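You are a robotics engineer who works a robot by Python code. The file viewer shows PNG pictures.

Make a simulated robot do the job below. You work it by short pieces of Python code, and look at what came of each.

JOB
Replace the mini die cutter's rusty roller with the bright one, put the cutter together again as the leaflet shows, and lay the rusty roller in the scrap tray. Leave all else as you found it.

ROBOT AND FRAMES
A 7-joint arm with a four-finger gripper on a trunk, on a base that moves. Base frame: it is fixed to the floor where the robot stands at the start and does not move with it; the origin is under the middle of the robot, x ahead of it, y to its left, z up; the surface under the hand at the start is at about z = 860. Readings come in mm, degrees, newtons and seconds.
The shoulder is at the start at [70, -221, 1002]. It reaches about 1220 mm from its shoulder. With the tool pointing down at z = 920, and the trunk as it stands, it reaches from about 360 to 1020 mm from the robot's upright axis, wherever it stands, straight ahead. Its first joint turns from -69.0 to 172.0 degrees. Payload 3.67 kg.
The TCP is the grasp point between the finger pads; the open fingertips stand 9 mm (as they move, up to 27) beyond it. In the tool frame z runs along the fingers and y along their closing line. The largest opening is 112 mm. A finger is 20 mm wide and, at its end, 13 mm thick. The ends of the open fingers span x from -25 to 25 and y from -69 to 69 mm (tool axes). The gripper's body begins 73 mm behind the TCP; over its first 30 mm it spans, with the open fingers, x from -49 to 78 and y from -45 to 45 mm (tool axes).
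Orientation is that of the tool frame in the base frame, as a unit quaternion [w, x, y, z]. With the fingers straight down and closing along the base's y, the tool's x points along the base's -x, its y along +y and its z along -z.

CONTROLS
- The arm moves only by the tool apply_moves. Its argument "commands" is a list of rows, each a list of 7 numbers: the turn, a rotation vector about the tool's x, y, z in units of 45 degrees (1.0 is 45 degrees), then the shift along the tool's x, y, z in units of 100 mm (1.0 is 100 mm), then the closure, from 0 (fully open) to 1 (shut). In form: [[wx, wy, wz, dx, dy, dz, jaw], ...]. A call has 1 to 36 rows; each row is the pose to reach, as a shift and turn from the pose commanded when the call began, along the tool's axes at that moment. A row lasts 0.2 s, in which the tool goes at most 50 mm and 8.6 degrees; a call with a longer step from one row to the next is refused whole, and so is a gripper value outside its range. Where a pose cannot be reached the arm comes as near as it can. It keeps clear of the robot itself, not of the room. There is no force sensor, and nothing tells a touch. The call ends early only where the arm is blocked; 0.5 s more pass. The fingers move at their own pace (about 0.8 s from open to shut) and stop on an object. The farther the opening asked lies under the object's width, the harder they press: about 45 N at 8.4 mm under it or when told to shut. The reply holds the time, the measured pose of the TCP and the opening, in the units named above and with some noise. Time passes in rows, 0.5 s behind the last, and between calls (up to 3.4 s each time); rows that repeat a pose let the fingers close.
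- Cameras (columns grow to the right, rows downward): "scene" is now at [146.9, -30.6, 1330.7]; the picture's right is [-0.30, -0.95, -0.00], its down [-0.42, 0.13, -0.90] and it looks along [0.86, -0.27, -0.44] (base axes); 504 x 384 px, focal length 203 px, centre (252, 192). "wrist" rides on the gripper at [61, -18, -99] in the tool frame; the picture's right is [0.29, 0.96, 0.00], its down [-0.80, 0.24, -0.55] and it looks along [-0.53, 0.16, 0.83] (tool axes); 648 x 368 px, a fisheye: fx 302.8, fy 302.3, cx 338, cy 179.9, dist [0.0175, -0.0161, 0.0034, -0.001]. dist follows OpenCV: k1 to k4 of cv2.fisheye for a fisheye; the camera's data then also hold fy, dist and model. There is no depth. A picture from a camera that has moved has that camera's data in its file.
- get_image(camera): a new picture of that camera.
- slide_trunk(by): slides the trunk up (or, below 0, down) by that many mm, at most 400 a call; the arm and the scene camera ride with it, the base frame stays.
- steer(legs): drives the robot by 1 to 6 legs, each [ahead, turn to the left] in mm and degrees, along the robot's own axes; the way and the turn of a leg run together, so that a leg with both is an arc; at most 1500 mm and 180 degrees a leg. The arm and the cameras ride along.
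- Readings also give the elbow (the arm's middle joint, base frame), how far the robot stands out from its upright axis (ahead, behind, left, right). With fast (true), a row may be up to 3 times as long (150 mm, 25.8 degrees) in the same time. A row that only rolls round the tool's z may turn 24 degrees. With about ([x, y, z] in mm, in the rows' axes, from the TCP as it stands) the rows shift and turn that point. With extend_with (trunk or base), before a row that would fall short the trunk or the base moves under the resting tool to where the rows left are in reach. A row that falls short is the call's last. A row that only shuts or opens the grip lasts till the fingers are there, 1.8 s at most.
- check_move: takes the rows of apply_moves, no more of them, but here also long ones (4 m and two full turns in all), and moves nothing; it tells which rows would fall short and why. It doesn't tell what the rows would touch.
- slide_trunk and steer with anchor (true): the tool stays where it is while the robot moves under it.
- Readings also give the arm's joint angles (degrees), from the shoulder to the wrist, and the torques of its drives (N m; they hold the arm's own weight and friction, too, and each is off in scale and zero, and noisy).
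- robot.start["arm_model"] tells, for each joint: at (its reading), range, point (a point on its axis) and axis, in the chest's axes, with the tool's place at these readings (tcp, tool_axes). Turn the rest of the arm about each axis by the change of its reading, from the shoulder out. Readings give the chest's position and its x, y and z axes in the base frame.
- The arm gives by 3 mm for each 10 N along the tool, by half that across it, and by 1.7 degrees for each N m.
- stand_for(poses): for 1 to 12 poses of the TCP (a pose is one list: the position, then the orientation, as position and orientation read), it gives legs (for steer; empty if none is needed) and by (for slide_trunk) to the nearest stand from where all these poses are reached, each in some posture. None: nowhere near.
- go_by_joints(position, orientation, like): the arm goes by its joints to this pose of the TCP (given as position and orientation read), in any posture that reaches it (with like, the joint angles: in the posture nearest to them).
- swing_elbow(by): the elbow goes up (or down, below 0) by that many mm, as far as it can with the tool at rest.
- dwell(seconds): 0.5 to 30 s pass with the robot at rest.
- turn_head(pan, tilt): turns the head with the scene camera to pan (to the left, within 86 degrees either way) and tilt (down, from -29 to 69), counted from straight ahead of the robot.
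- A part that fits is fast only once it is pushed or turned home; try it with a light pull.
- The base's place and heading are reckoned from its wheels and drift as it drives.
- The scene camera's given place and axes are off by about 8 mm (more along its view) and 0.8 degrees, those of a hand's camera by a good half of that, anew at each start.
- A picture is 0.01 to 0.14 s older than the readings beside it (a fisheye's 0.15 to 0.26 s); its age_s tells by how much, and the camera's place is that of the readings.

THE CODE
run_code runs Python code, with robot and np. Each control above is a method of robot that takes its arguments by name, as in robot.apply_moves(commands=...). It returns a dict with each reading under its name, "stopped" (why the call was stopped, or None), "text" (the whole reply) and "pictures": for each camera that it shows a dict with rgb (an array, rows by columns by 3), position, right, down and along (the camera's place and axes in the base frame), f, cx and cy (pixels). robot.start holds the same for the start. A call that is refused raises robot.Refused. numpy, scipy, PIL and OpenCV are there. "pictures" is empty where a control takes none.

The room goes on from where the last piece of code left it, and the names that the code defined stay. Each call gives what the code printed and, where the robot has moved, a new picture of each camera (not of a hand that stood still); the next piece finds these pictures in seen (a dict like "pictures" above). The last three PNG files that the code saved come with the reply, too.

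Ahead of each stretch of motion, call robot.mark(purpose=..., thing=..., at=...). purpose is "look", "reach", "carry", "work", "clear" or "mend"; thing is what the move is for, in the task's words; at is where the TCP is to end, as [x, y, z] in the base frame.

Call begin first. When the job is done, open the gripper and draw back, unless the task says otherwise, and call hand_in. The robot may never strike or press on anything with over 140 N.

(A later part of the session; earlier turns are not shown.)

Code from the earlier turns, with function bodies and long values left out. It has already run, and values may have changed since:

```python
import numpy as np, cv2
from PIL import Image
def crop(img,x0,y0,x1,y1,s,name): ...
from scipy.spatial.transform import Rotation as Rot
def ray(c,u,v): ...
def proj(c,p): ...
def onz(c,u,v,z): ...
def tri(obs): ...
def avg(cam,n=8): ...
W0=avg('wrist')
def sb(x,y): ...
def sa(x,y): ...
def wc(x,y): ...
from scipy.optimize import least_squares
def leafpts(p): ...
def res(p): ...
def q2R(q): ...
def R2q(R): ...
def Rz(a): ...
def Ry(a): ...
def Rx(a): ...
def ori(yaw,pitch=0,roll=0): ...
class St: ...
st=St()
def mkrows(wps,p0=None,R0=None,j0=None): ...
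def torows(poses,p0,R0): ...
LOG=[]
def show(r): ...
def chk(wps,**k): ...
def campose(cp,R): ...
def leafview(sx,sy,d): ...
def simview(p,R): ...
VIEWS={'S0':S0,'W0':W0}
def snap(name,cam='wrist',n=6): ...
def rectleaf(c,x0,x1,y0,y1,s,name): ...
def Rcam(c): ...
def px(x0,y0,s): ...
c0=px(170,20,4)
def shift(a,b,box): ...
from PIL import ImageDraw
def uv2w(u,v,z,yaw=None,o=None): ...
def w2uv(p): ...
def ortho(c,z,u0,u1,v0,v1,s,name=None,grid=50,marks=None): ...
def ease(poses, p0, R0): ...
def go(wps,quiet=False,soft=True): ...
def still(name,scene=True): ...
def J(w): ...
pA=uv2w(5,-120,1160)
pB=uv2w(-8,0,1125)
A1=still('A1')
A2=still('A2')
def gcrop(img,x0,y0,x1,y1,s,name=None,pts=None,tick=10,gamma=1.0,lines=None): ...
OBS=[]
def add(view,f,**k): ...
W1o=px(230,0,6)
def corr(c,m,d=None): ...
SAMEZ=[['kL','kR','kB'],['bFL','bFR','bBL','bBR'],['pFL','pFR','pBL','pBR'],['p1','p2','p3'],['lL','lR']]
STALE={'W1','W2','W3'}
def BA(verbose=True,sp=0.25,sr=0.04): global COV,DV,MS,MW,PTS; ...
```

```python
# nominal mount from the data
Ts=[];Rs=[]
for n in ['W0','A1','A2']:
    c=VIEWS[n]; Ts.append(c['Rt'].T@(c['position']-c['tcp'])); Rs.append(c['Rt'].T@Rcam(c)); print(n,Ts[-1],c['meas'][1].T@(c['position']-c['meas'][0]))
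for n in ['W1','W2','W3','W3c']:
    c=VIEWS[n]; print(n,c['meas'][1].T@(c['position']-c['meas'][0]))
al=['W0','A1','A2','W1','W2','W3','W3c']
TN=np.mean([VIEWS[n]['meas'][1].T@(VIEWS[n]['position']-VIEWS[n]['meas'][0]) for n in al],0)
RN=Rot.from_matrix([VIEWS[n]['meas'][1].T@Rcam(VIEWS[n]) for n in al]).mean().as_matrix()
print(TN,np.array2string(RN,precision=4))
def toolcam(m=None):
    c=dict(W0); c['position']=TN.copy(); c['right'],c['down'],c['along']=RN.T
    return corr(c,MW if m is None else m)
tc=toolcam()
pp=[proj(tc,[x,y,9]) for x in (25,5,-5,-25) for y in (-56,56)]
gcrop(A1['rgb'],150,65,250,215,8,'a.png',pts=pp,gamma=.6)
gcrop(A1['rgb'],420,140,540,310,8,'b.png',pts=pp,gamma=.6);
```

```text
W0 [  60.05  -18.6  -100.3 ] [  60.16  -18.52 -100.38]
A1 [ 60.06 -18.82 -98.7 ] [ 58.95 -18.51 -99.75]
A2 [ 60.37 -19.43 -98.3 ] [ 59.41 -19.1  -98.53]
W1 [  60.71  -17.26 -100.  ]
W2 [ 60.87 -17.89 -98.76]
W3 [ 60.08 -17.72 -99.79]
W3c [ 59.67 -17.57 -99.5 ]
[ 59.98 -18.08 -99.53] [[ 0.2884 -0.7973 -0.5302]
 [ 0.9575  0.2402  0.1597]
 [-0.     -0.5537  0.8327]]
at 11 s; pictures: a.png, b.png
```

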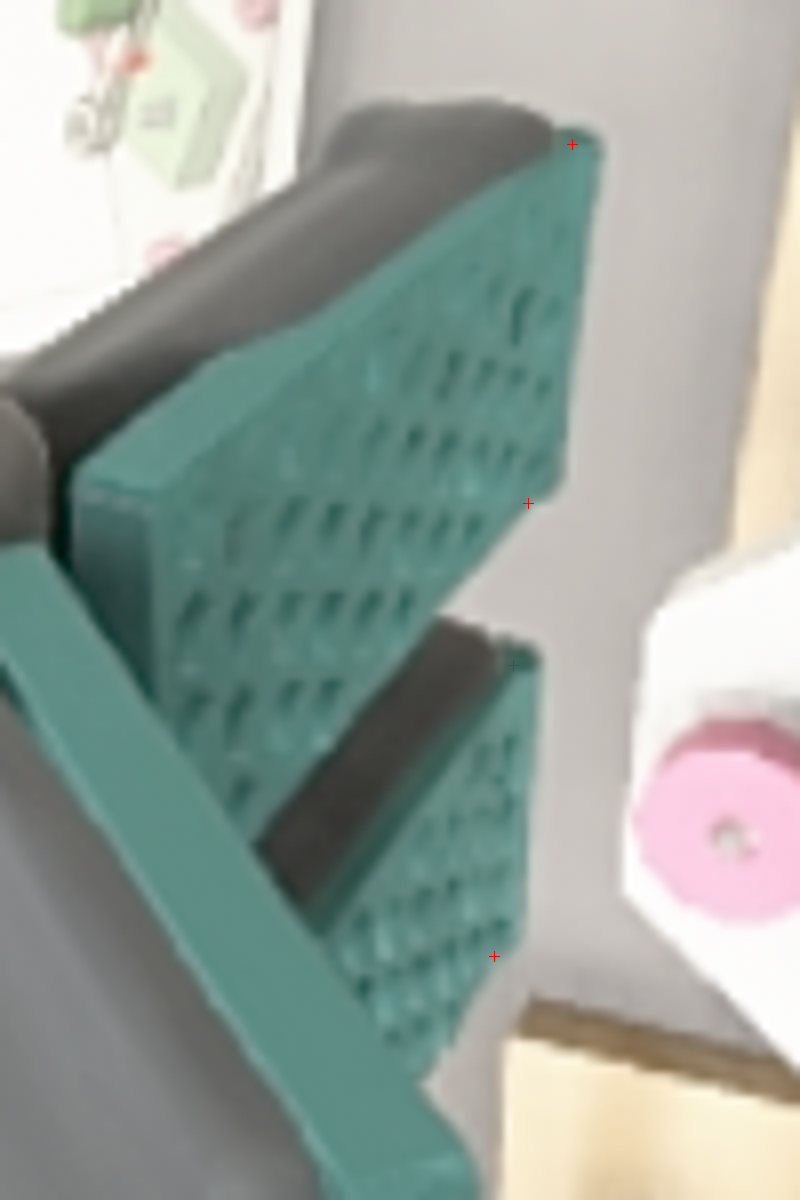

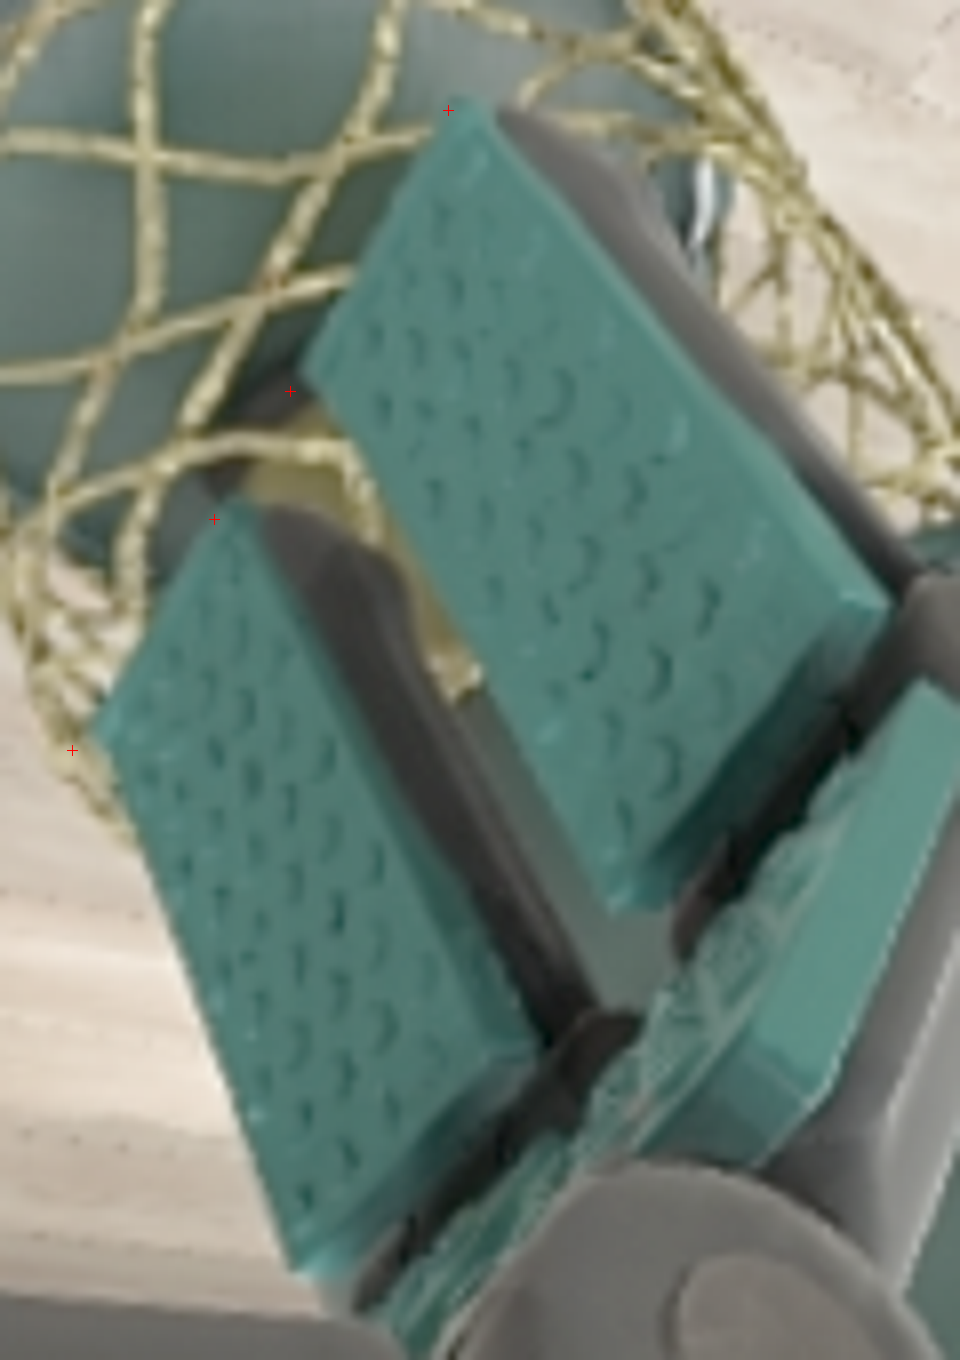

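```python
fl=px(150,65,8); fr=px(420,140,8)
PADOBS=np.array([fl(602,143),fl(562,487),fl(541,660),fl(520,942),fr(458,100),fr(301,376),fr(225,503),fr(90,734)])
def padpts(h,xo,xi,z): return np.array([[x,s*h,z] for s in (-1,1) for x in (xo,xi,-xi,-xo)])
def f(x):
    m=np.r_[x[:3],MW[3:]]; return np.r_[(proj(toolcam(m),padpts(x[3],x[4],x[5],9))-PADOBS).ravel()/.4,(x[3]-56.05)/.3,(x[4]-25)/.4]
s=least_squares(f,[0,0,0,56,25,5]); print(s.x,s.fun*.4); print('cam in tool',toolcam(np.r_[s.x[:3],MW[3:]])['position'],'BA:',toolcam()['position'], np.sqrt(np.diag(np.linalg.inv(s.jac.T@s.jac))))
```

```text
[-2.48 -1.98 -7.04 56.09 24.83  5.21] [ 0.26 -0.45 -0.34  0.2   0.18 -0.38  0.1  -0.16 -0.2   0.38  0.29 -0.03  0.03  0.63 -0.42 -0.11  0.06 -0.17]
cam in tool [  64.58  -22.06 -104.3 ] BA: [  64.79  -20.84 -102.71] [0.07 0.07 0.69 0.29 0.16 0.11]
at 11 s; pictures: none, as the robot has not moved
```

```python
def BA(verbose=True,sp=0.2,sr=0.03):
    global MW,MS,PTS,DV,COV,TNc
    vs=sorted({o[0] for o in OBS}); ns=[n for n in sorted({o[1] for o in OBS}) if sum(o[1]==n for o in OBS)>=2]
    ob=[o for o in OBS if o[1] in ns]
    P0=np.array([tri([(VIEWS[v],*q) for v,m,q in ob if m==n])[0] for n in ns])
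    def unpack(x): return x[:6],x[6:12],x[12:12+6*len(vs)].reshape(-1,6),x[12+6*len(vs):-6].reshape(-1,3),x[-6:]
    idx={v:[i for i,o in enumerate(ob) if o[0]==v] for v in vs}
    pi=np.array([ns.index(o[1]) for o in ob]); Q=np.array([o[2] for o in ob])
    def f(x,raw=False):
        mw,ms,dv,Pp,g=unpack(x); E=np.zeros((len(ob),2)); R=[]
        for i,v in enumerate(vs):
            fish=VIEWS[v].get('model')=='fisheye'
            c=corr(VIEWS[v],mw if fish else ms,dv[i]); E[idx[v]]=proj(c,Pp[pi[idx[v]]])-Q[idx[v]]
            k=30 if v in STALE else 1
            R+=list(dv[i,:3]/(sp*k))+list(dv[i,3:]/(sr*k))
        if raw: return E
        R+=list(mw/[3,3,4,.4,.4,.4])+list(ms/[5,5,8,.6,.6,.6])
        R+=list((proj(toolcam(mw),padpts(56.05+g[0],25+g[1],5+g[2],9)+g[3:])-PADOBS).ravel()/.4)+list(g/[.3,.4,.4,.35,.35,.6])
        for gg in SAMEZ:
            z=[Pp[ns.index(n),2] for n in gg if n in ns]
            if len(z)>1: R+=list((np.array(z)-np.mean(z))/0.2)
        return np.r_[E.ravel()/0.3,R]
    s=least_squares(f,np.r_[np.zeros(12+6*len(vs)),P0.ravel(),np.zeros(6)],loss='soft_l1',f_scale=2)
    MW,MS,dv,Pp,g=unpack(s.x); PTS=dict(zip(ns,Pp)); DV=dict(zip(vs,dv)); COV=np.linalg.inv(s.jac.T@s.jac); sd=np.sqrt(np.diag(COV))
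    E=f(s.x,True); TNc=g[3:]
    if verbose:
        print('MW',MW,'sd',sd[:6]);print('MS',MS,'sd',sd[6:12]); print('rms',np.sqrt((E**2).mean()),'g',g,'cam',toolcam()['position'])
        print({v:DV[v] for v in vs})
        for i,n in enumerate(ns): print(n,PTS[n],'uv',w2uv(PTS[n]),'sd',sd[12+6*len(vs)+3*i:][:3])
        for o,e in zip(ob,E):
            if np.abs(e).max()>0.7: print('  big',o[0],o[1],e)
BA()
def C(n):
    c=VIEWS[n]; return corr(c,MW if c.get('model')=='fisheye' else MS,DV.get(n))
def T(*obs):
    p,e=tri([(C(n),*q) for n,q in obs]); print(w2uv(p),e); return p
a1_=px(200,30,6);a2_=px(205,0,5)
print('cover corners'); T(('A1',a1_(342,996)),('W1',W1o(763,790)),('W0',c0(556,784)))
T(('A1',a1_(786,1102)),('A2',a2_(742,635)),('W0',c0(492,440)))
print('plate corners');T(('A1',a1_(168,880)),('A2',a2_(52,397)),('W1',W1o(738,920)))
T(('A1',a1_(503,1203)),('A2',a2_(405,812)),('W0',c0(809,552)))
T(('A1',a1_(190,672)),('A2',a2_(93,147)),('W1',W1o(492,917)))
print('handle');T(('A1',a1_(765,818)),('A2',a2_(774,107)),('W1',W1o(173,547)))
gcrop(A2['rgb'],380,115,480,290,7,'a.png',gamma=.6,pts=[proj(toolcam(),[x,y,21]) for x in (25,5,-5,-25) for y in (-35,35)]);
```

```text
MW [-1.51 -1.94 -6.93  0.08  0.1   0.5 ] sd [0.39 0.5  0.76 0.1  0.07 0.06]
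MS [ 3.84  3.64 11.24 -0.68  0.21  0.22] sd [2.01 2.6  2.92 0.22 0.18 0.15]
rms 0.21352426875014358 g [ 0.01 -0.17  0.2   0.16  0.94 -0.02] cam [  64.76  -21.1  -104.23]
{'A1': array([-0.08,  0.02,  0.1 ,  0.01,  0.01,  0.01]), 'A2': array([ 0.05, -0.13,  0.01, -0.01, -0.01, -0.01]), 'S0': array([ 0.  , -0.01, -0.01,  0.  ,  0.  , -0.  ]), 'W0': array([ 0.02,  0.11, -0.1 ,  0.  ,  0.01,  0.01]), 'W1': array([-1.96,  2.  , -1.46,  0.06,  0.27, -0.47])}
bBL [758.15 145.41 877.7 ] uv [111.05 106.45 877.7 ] sd [0.59 0.66 1.56]
bBR [846.74 -53.99 877.74] uv [ 110.88 -111.74  877.74] sd [0.69 0.51 1.56]
bFL [601.06  76.28 877.66] uv [-60.58 107.19 877.66] sd [0.52 0.45 1.56]
bFR [ 689.37 -122.81  877.74] uv [ -60.88 -110.61  877.74] sd [0.45 0.61 1.55]
hub [ 700.34   -0.06 1023.27] uv [  -0.93   -2.94 1023.27] sd [0.25 0.24 0.92]
kB [ 772.94   32.46 1001.14] uv [  78.62   -2.75 1001.14] sd [0.38 0.28 0.99]
kL [ 653.2    47.69 1001.1 ] uv [ -24.58   59.86 1001.1 ] sd [0.28 0.27 0.98]
kR [ 702.94  -65.5  1001.23] uv [ -25.17  -63.77 1001.23] sd [0.3  0.37 0.98]
lL [653.51  84.71 895.63] uv [ -9.24  93.55 895.63] sd [0.67 0.55 2.13]
p1 [653.74 188.26 896.37] uv [ 33.09 188.06 896.37] sd [0.41 0.89 1.78]
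p2 [630.15 243.63 896.33] uv [ 34.06 248.24 896.33] sd [0.49 1.16 1.79]
p3 [605.6  299.16 896.36] uv [ 34.22 308.95 896.36] sd [0.61 1.48 1.8 ]
pBL [698.33 370.41 875.24] uv [147.91 336.33 875.24] sd [0.68 1.64 1.77]
pBR [775.02 198.03 875.19] uv [147.86 147.66 875.19] sd [0.62 0.85 1.75]
pFL [496.99 282.15 875.29] uv [-71.92 337.59 875.29] sd [0.92 1.31 1.76]
pFR [573.19 108.51 875.1 ] uv [-72.93 147.96 875.1 ] sd [0.59 0.56 1.76]
cover corners
[  57.62   21.37 1009.13] [array([-0.6,  0.8]), array([-1.5,  0.3]), array([ 0.6, -1.3])]
[ -25.25   23.22 1007.12] [array([-0.5,  0.3]), array([-0.2, -0.1]), array([-0.7, -0.9])]
plate corners
[ 96.36  19.83 987.49] [array([ 0.1, -0.2]), array([-0.5,  0.7]), array([-0.4, -0.3])]
[ 19.82  82.48 986.98] [array([-0.,  0.]), array([ 0.1, -0.1]), array([0.1, 0.1])]
[ 95.99 -25.04 988.01] [array([0.1, 0.3]), array([-0.2, -0.7]), array([ 0.3, -0.2])]
handle
[  -1.24  -58.35 1047.36] [array([0.1, 0.1]), array([-0.1, -0.3]), array([ 0.1, -0. ])]
at 11 s; pictures: a.png
```

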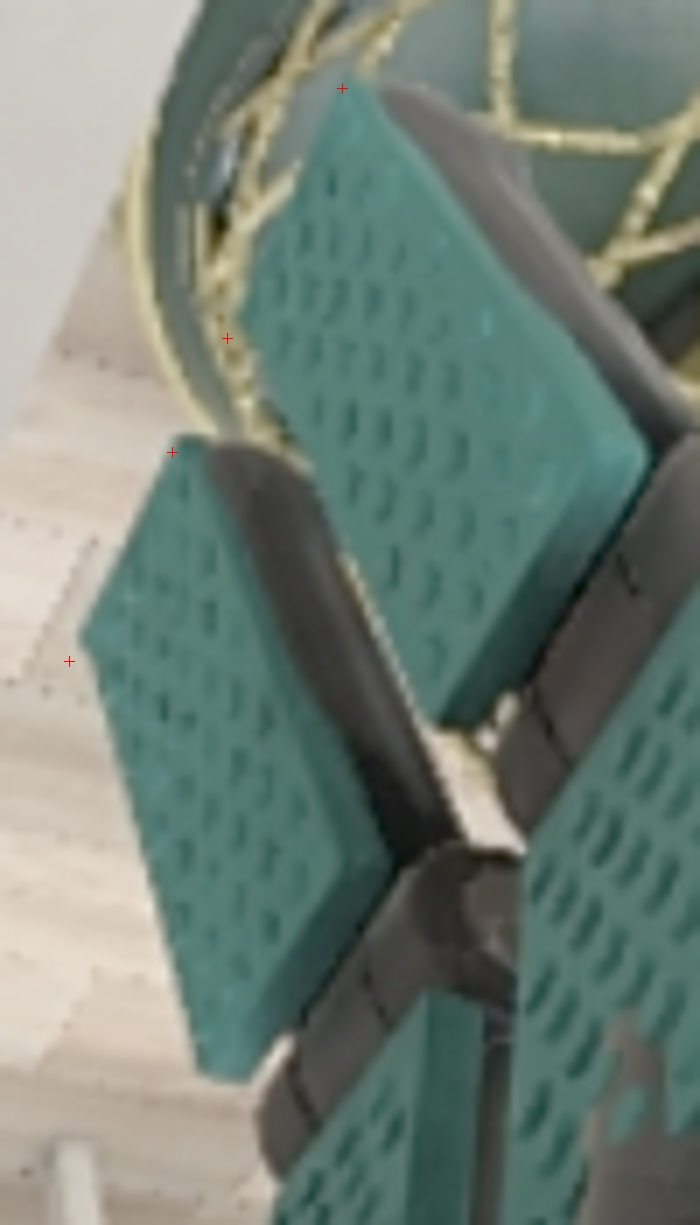

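```python
def TC():
    c=toolcam(); c['position']=c['position']-TNc; return c
fr=px(380,115,7); Q=np.array([fr(348,68),fr(241,316),fr(176,436),fr(79,640)])
s=least_squares(lambda x:(proj(TC(),padpts(x[0],24.83,5.2,x[1])[4:])-Q).ravel(),[35,21]); print(s.x,s.fun)
# pivots: centre of the round caps (left side, near finger), base pivot and knuckle
for nm,q in dict(base=(227,274),kn112=(129,120),kn70=(214,115.5)).items():
    d=ray(TC(),*q); c=TC()['position']; print(nm,[ (c+d*(x-c[0])/d[0]) for x in (25,27)])
O=np.array([700.1,0.7,0]); YAW=23.65
for n in ['hub','kL','kR','kB']: print(n,w2uv(PTS[n]))
def circ(c,u,v,z,r,n=40):
    a=np.linspace(0,2*np.pi,n+1); return [tuple(q) for q in proj(c,uv2w(u+r*np.cos(a),v+r*np.sin(a),z))]
def poly(c,P,z=None,close=True):
    P=np.array(P,float)
    if z is not None: P=np.c_[P,np.full(len(P),z)]
    if close: P=np.r_[P,P[:1]]
    Q=np.concatenate([np.linspace(a,b,8) for a,b in zip(P[:-1],P[1:])]); return [tuple(q) for q in proj(c,uv2w(*Q.T))]
def model(c):
    L=[circ(c,0.1,-0.7,1023.3,11.5),circ(c,0.1,-0.7,1008.5,11.5)]
    for n in ['kL','kR','kB']:
        u,v,z=w2uv(PTS[n]); L+=[circ(c,u,v,1001,14),circ(c,u,v,987.7,14)]
    for z in (1008,987.7): L.append(poly(c,[(-25,25),(-25,-25),(58,-25),(58,25)],z))
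    L.append(poly(c,[(-43,84.5),(-43,-84.5),(20.5,-84.5),(97,-22.5),(97,22.5),(20.5,84.5)],987.7))
    return L
gcrop(A1['rgb'],220,95,385,250,7,'a.png',lines=model(C('A1')),gamma=2)
gcrop(W0['rgb'],200,80,380,245,7,'b.png',lines=model(C('W0')),gamma=2)
gcrop(VIEWS['A2s']['rgb'],145,180,230,245,14,'c.png',lines=model(C('A2s')));
```

```text
[35.32 24.1 ] [-0.12  1.12 -0.76  0.07  0.5  -0.27  0.18 -0.5 ]
base [array([ 25.  , -28.18, -75.92]), array([ 27.  , -27.87, -77.34])]
kn112 [array([ 25.  , -70.07, -37.04]), array([ 27.  , -67.64, -40.43])]
kn70 [array([ 25.  , -48.52, -23.03]), array([ 27.  , -47.18, -27.13])]
hub [  -0.09   -0.79 1023.27]
kL [ -24.11   61.86 1001.1 ]
kR [ -23.95  -61.78 1001.23]
kB [  79.46   -0.12 1001.14]
at 11 s; pictures: a.png, b.png, c.png
```

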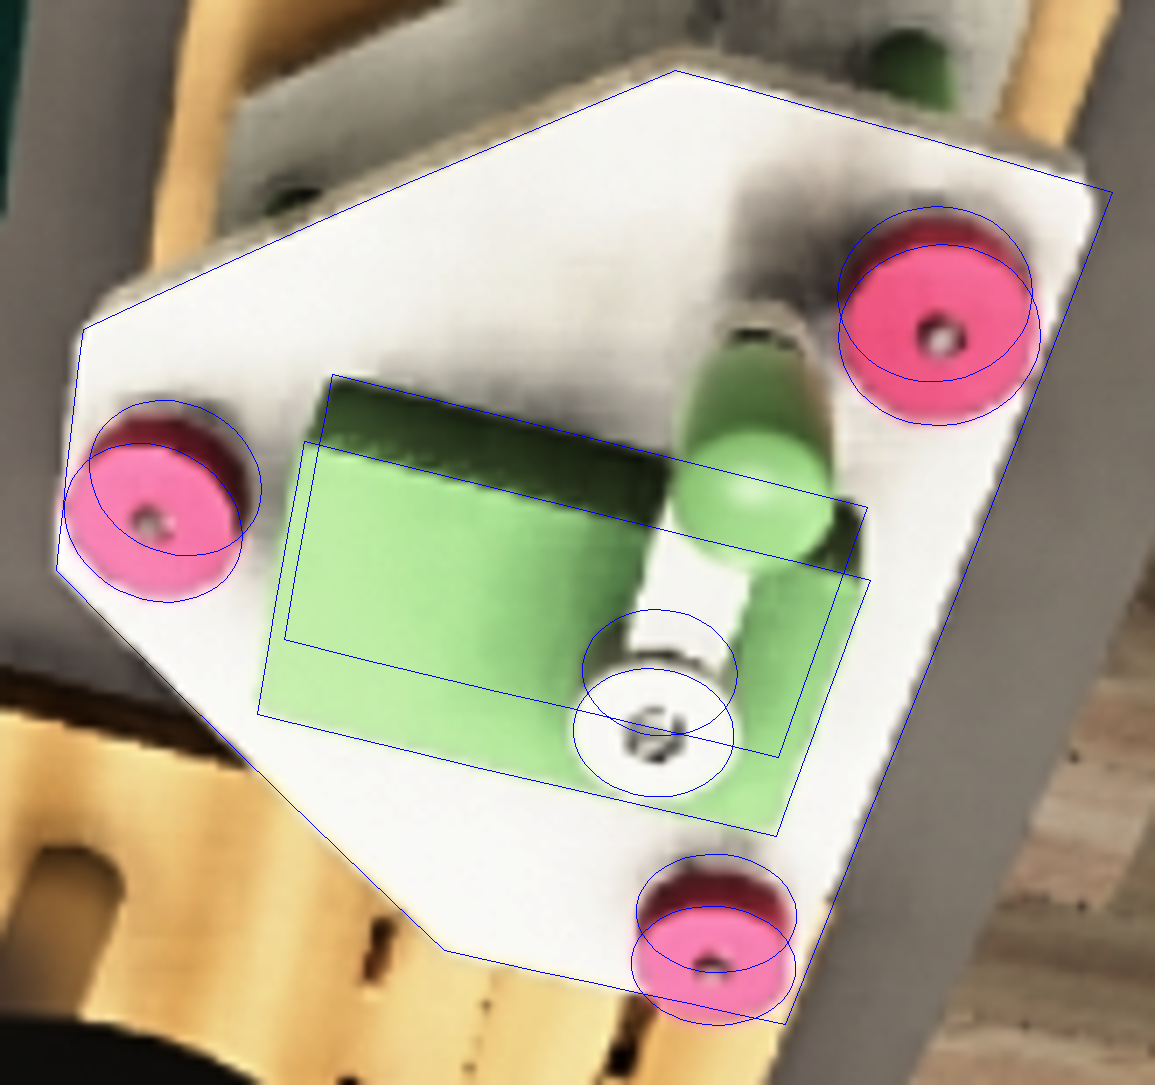

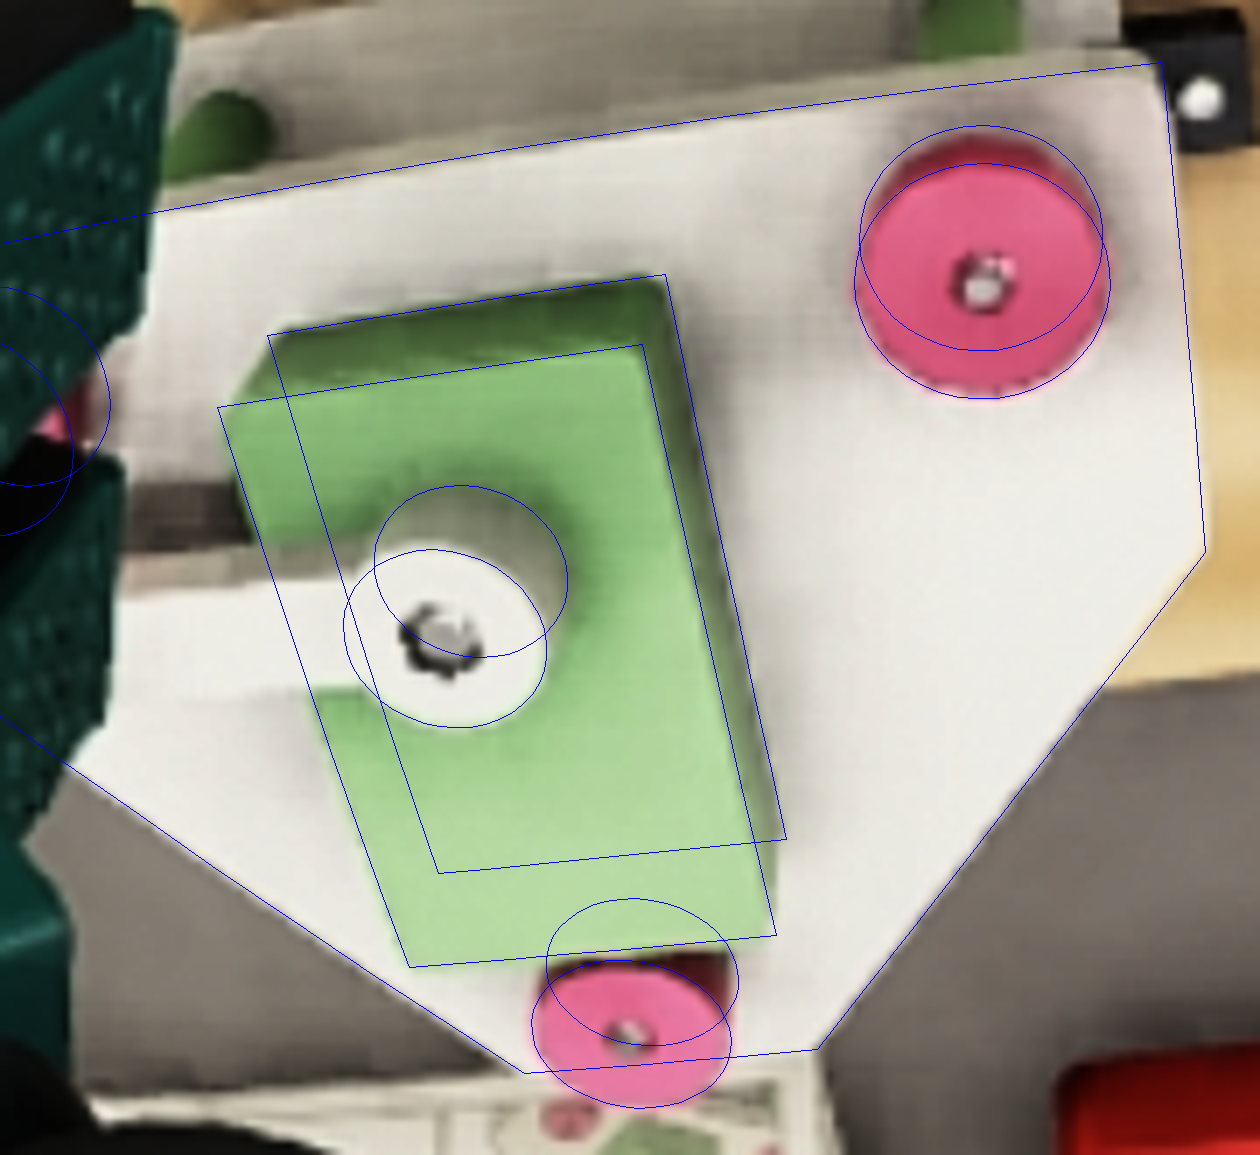

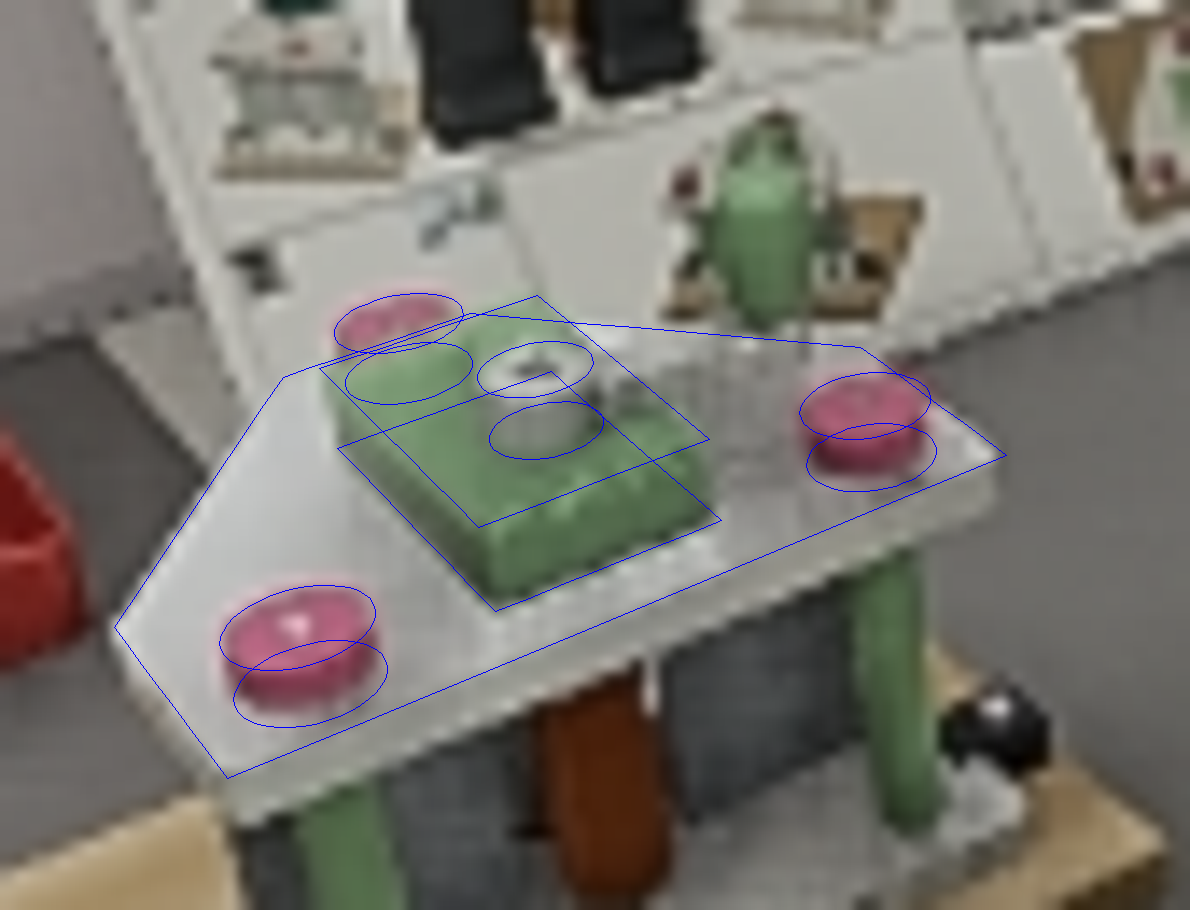

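```python
def tipz(w): return -30+np.sqrt(57.3**2-(w/2-14)**2)
def tp(c):
    R=Rcam(c)@RN.T; return c['position']-R@(TN-TNc),R
def ypr(R):
    # yaw relative to the cutter frame, tilts about u and v (for a tool pointing down)
    x=-R[:,0]; yaw=np.degrees(np.arctan2(x[1],x[0]))-YAW; z=Rz(-YAW)@R[:,2]
    return np.array([yaw,np.degrees(z[0]),np.degrees(z[1])])
def rep(n):
    c=VIEWS[n]; p,R=tp(c); print(n,'actual uvz',w2uv(p),'cmd',w2uv(c['tcp']),'ypr',ypr(R),'open',c.get('open'),'tau',c.get('tau'))
def P(u,v,z): return uv2w(u,v,z)
def D(y=0): return ori(YAW+y)
rep('A1');rep('A2')
robot.mark(purpose='reach',thing='crank',at=list(P(0,-0.6,1038.5)))
go([dict(p=P(0,-0.6,1065),R=D(90),j=J(44),jnow=True,v=30),dict(p=P(0,-0.6,1038.5),v=15)])
still('cr0'); rep('cr0')
gcrop(VIEWS['cr0']['rgb'],200,0,480,260,4,'a.png',lines=model(C('cr0')),gamma=1.5)
gcrop(VIEWS['cr0s']['rgb'],145,165,230,245,12,'b.png');
```

```text
A1 actual uvz [   6.94 -117.98 1159.13] cmd [   6.56 -117.82 1160.  ] ypr [90.06  0.16 -0.01] open 112.1 tau [ 40.51  -1.69   9.28 -16.82  -0.06   0.78   0.49]
A2 actual uvz [  -6.88    1.71 1123.91] cmd [  -7.17    2.1  1125.  ] ypr [90.53  0.03  0.13] open 69.9 tau [ 38.03   4.93   8.48 -17.42  -0.13   0.71   0.49]
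t 12.4 pos [ 701.    -0.3 1037.6] err [ 0.66 -0.45 -0.9 ] rot err [ 0.1  -0.06  0.02] open 43.8 stopped None
   q [145.1, 15.0, 44.4, 97.3, -36.3, -68.9, -64.8] tau [40.93, 5.02, 9.41, -16.07, -0.11, 0.86, 0.48] chest z 1002.4
cr0 actual uvz [   1.37   -1.56 1037.73] cmd [  -0.    -0.6 1038.5] ypr [90.08  0.16 -0.  ] open 43.8 tau [ 40.26   5.43   8.83 -16.19  -0.1    0.9    0.51]
at 13 s; pictures: scene, wrist, a.png, b.png
```

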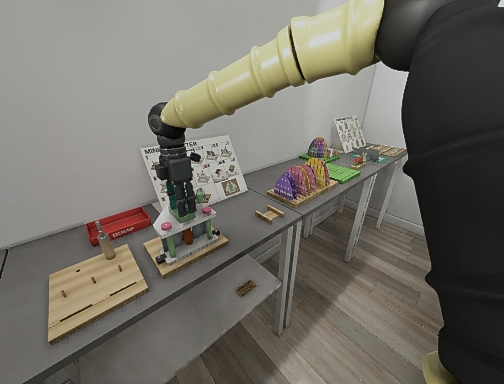

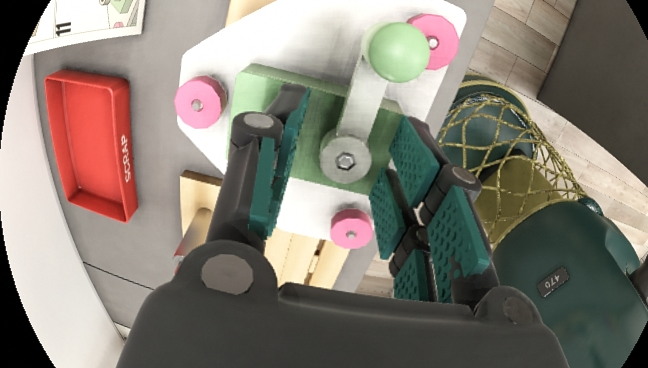

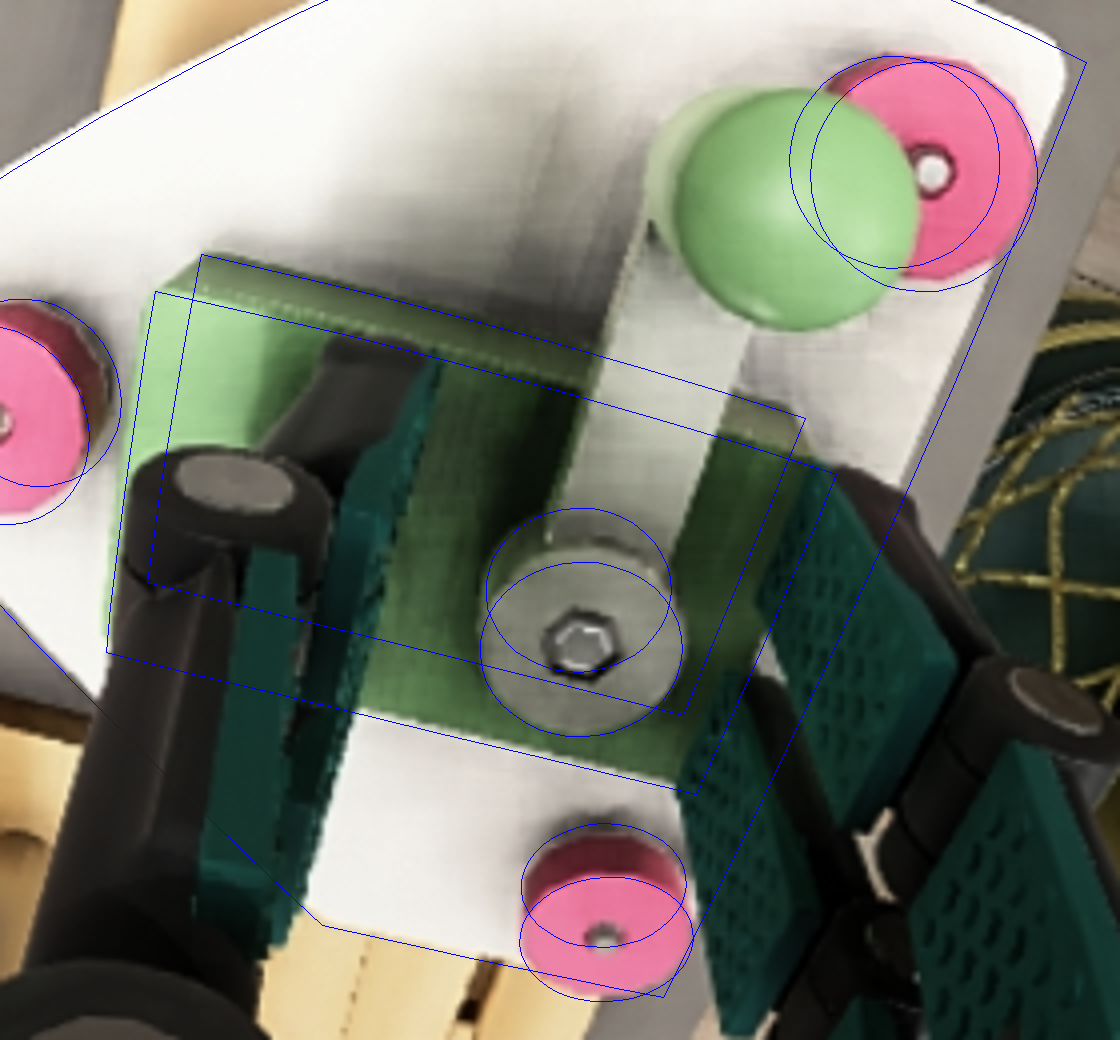

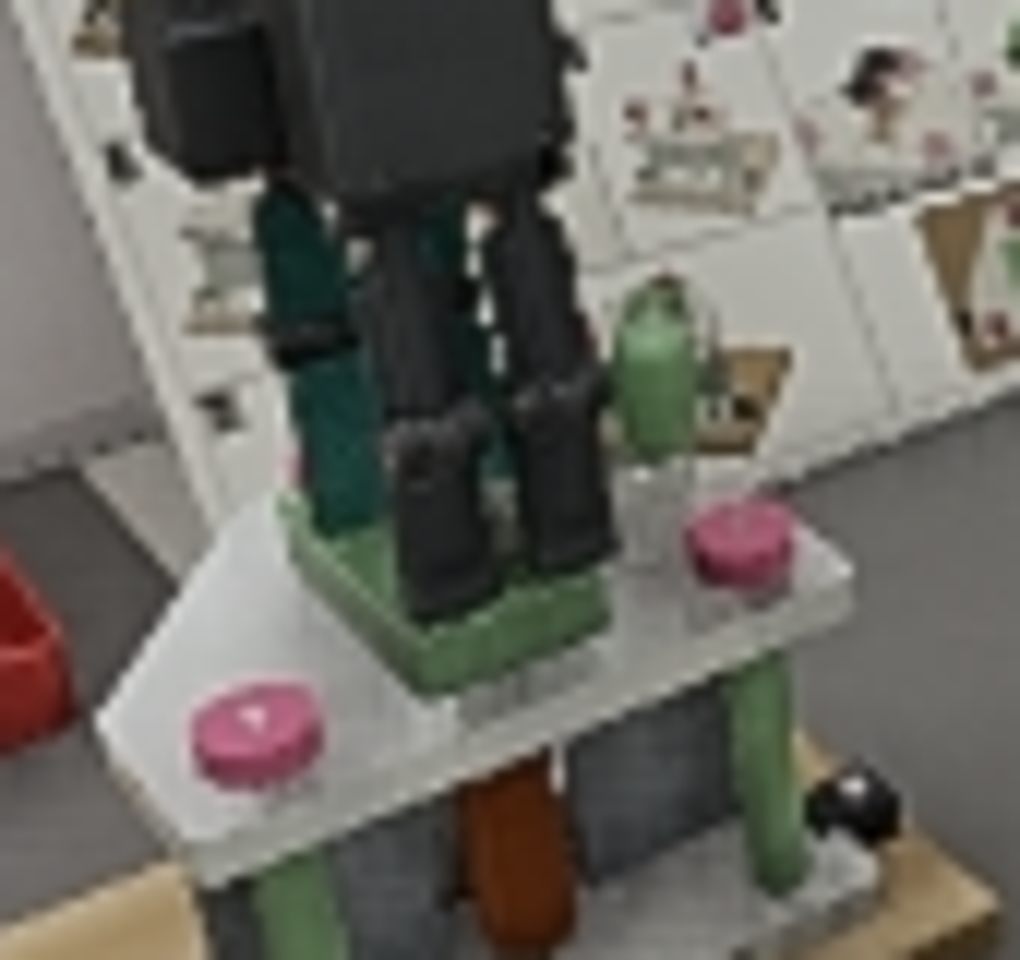

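```python
add('cr0',px(200,0,4),hub=(581,643),kR=(929,171),kL=(604,938))
add('cr0',px(0,0,1),kB=(196.3,104.7))
BA()
gcrop(VIEWS['cr0']['rgb'],170,70,235,135,10,'a.png',pts=[(196.3,104.7)])
gcrop(VIEWS['cr0']['rgb'],315,130,375,190,14,'b.png',gamma=.8);
```

```text
MW [-1.42 -1.58 -6.49  0.17  0.06  0.51] sd [0.35 0.48 0.75 0.08 0.07 0.06]
MS [ 3.54  3.68 10.79 -0.68  0.26  0.18] sd [1.96 2.6  2.65 0.22 0.18 0.14]
rms 0.21762536496491522 g [-0.12 -0.24  0.18 -0.02  0.98 -0.02] cam [  64.27  -20.86 -104.06]
{'A1': array([-0.02, -0.06,  0.06,  0.  ,  0.01,  0.  ]), 'A2': array([ 0.26, -0.32,  0.01, -0.02, -0.02, -0.01]), 'S0': array([ 0.  , -0.01, -0.01,  0.  ,  0.  , -0.  ]), 'W0': array([ 0.06,  0.09, -0.09,  0.  , -0.  ,  0.01]), 'W1': array([-2.13,  1.8 , -1.63,  0.09,  0.22, -0.47]), 'cr0': array([-0.33,  0.27,  0.03,  0.01,  0.02,  0.01])}
bBL [758.4  145.27 877.15] uv [111.4  109.04 877.15] sd [0.57 0.61 1.34]
bBR [847.03 -54.14 877.21] uv [ 112.59 -109.18  877.21] sd [0.6  0.5  1.34]
bFL [601.24  76.23 877.12] uv [-60.26 108.84 877.12] sd [0.48 0.43 1.34]
bFR [ 689.56 -122.97  877.21] uv [ -59.27 -109.05  877.21] sd [0.45 0.55 1.33]
hub [ 700.61   -0.14 1022.85] uv [   0.13   -0.97 1022.85] sd [0.24 0.22 0.83]
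kB [ 773.28   32.39 1000.81] uv [  79.75   -0.33 1000.81] sd [0.32 0.26 0.87]
kL [ 653.53   47.69 1000.73] uv [ -23.81   61.72 1000.73] sd [0.27 0.25 0.86]
kR [ 702.97  -65.65 1000.99] uv [ -23.99  -61.93 1000.99] sd [0.28 0.33 0.87]
lL [653.77  84.66 894.96] uv [ -8.75  95.49 894.96] sd [0.66 0.53 1.97]
p1 [654.09 188.42 895.42] uv [ 33.16 190.41 895.42] sd [0.4  0.78 1.51]
p2 [630.51 243.88 895.38] uv [ 33.8  250.67 895.38] sd [0.47 1.   1.52]
p3 [605.95 299.5  895.41] uv [ 33.62 311.47 895.41] sd [0.59 1.28 1.53]
pBL [698.77 370.67 874.27] uv [147.2  339.43 874.27] sd [0.66 1.41 1.49]
pBR [775.48 198.09 874.24] uv [148.23 150.58 874.24] sd [0.56 0.75 1.47]
pFL [497.2  282.51 874.32] uv [-72.81 339.54 874.32] sd [0.81 1.11 1.48]
pFR [573.39 108.59 874.13] uv [-72.78 149.66 874.13] sd [0.53 0.51 1.48]
at 13 s; pictures: a.png, b.png
```

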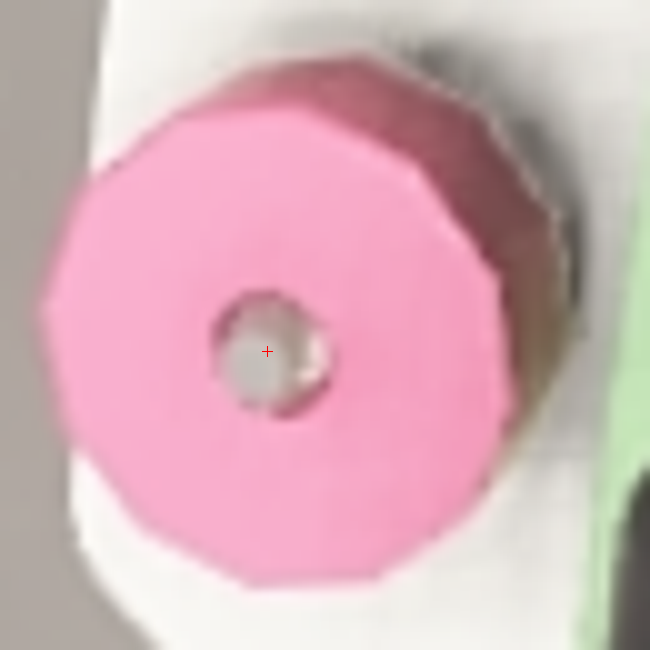

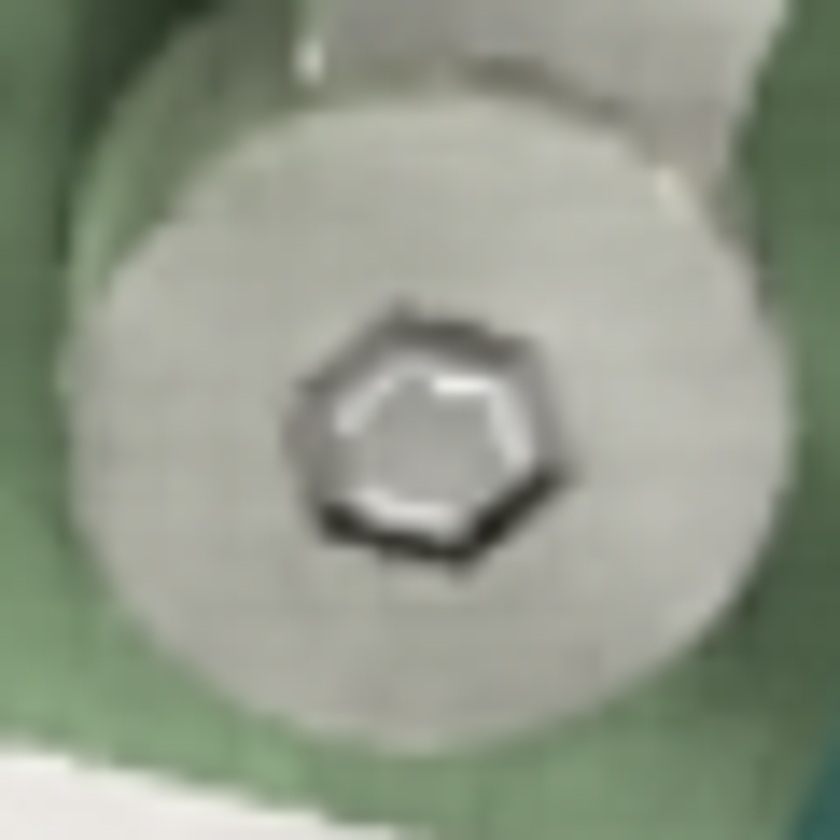

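```python
go([dict(p=P(-0.7,-0.3,1038.7),j=J(10),jnow=True,n=3)])
still('cr1'); rep('cr1')
gcrop(VIEWS['cr1']['rgb'],200,0,480,260,4,'a.png',gamma=1.0);
```

```text
t 14.2 pos [ 701.    -0.4 1038.6] err [ 1.42 -0.54 -0.1 ] rot err [ 0.25 -0.03  0.02] open 21.4 stopped None
   q [145.2, 15.0, 44.4, 97.4, -36.2, -68.8, -64.8] tau [40.7, 5.0, 9.69, -16.87, -0.01, 0.79, 0.54] chest z 1002.4
cr1 actual uvz [   0.82   -0.56 1038.13] cmd [  -0.7   -0.3 1038.7] ypr [90.04  0.1   0.17] open 21.4 tau [ 40.38   4.9    9.07 -16.08  -0.09   0.85   0.52]
at 15 s; pictures: scene, wrist, a.png
```

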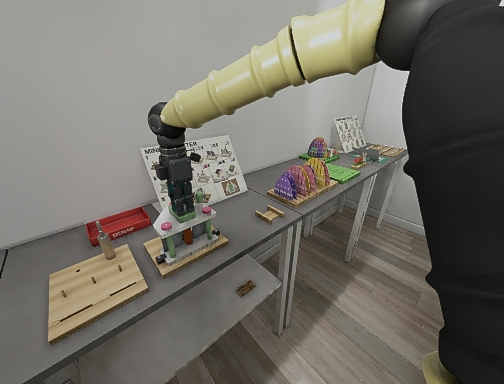

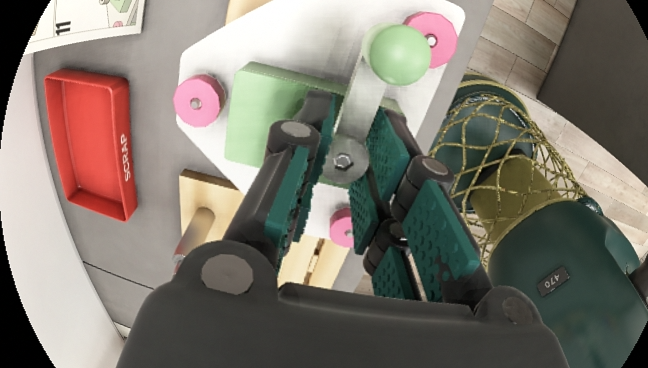

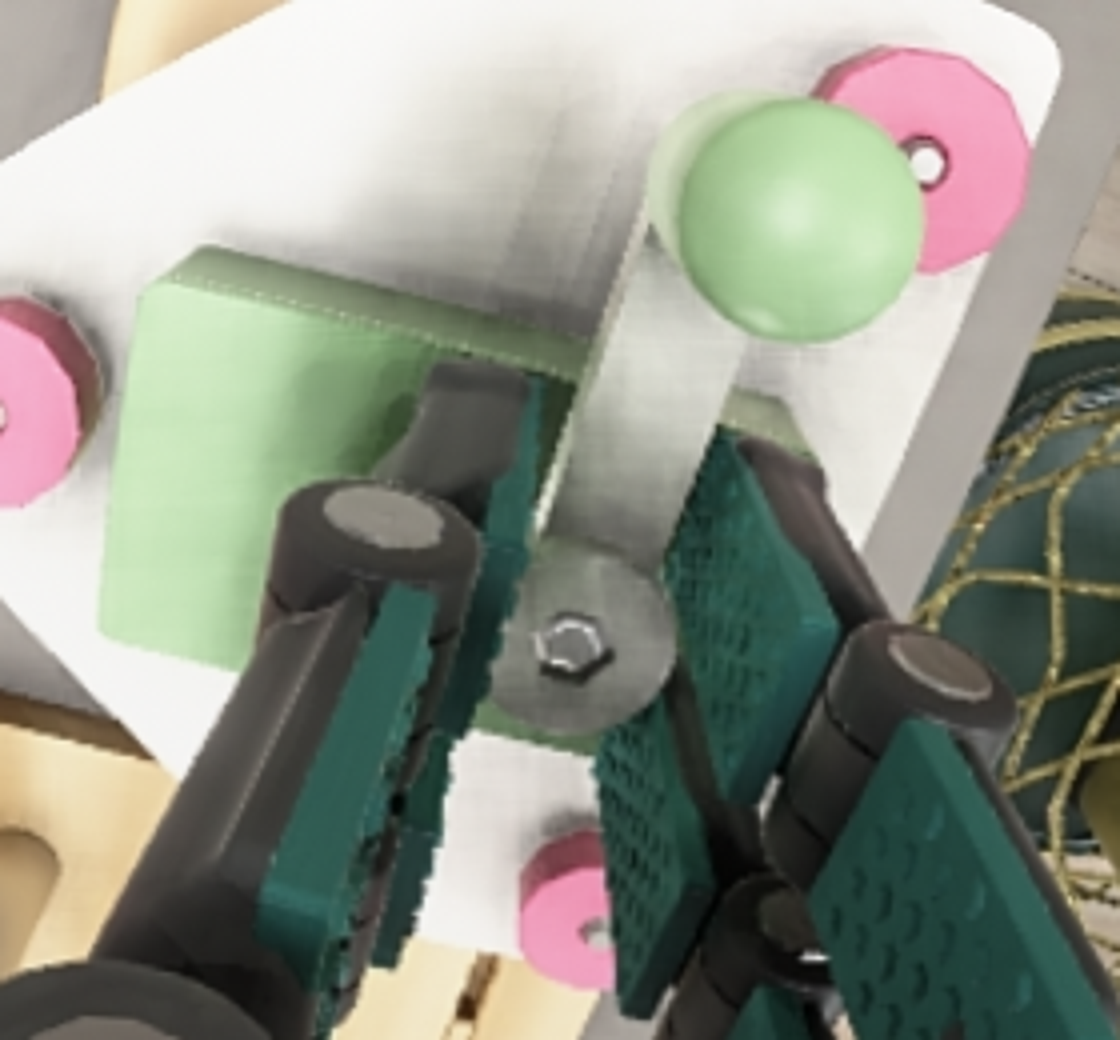

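```python
robot.mark(purpose='work',thing='crank',at=list(P(-0.7,-0.3,1072)))
go([dict(p=P(-0.7,-0.3,1058),v=7),dict(p=P(-0.7,-0.3,1072),v=14)])
still('cr2'); rep('cr2')
gcrop(VIEWS['cr2']['rgb'],200,0,480,260,4,'a.png',gamma=1.0)
gcrop(VIEWS['cr2s']['rgb'],145,155,230,245,12,'b.png');
```

```text
t 15.9 pos [ 699.5   -0.6 1070.7] err [-0.08 -0.74 -1.3 ] rot err [ 0.25 -0.03  0.02] open 21.4 stopped None
   q [146.3, 15.4, 45.7, 95.4, -35.3, -72.2, -65.4] tau [39.24, 4.44, 8.44, -16.94, -0.13, 0.75, 0.49] chest z 1002.3
cr2 actual uvz [   0.03   -0.6  1069.77] cmd [  -0.7   -0.3 1072. ] ypr [90.07  0.15  0.12] open 21.4 tau [ 39.99   4.51   8.48 -16.27  -0.15   0.84   0.55]
at 16 s; pictures: scene, wrist, a.png, b.png
```

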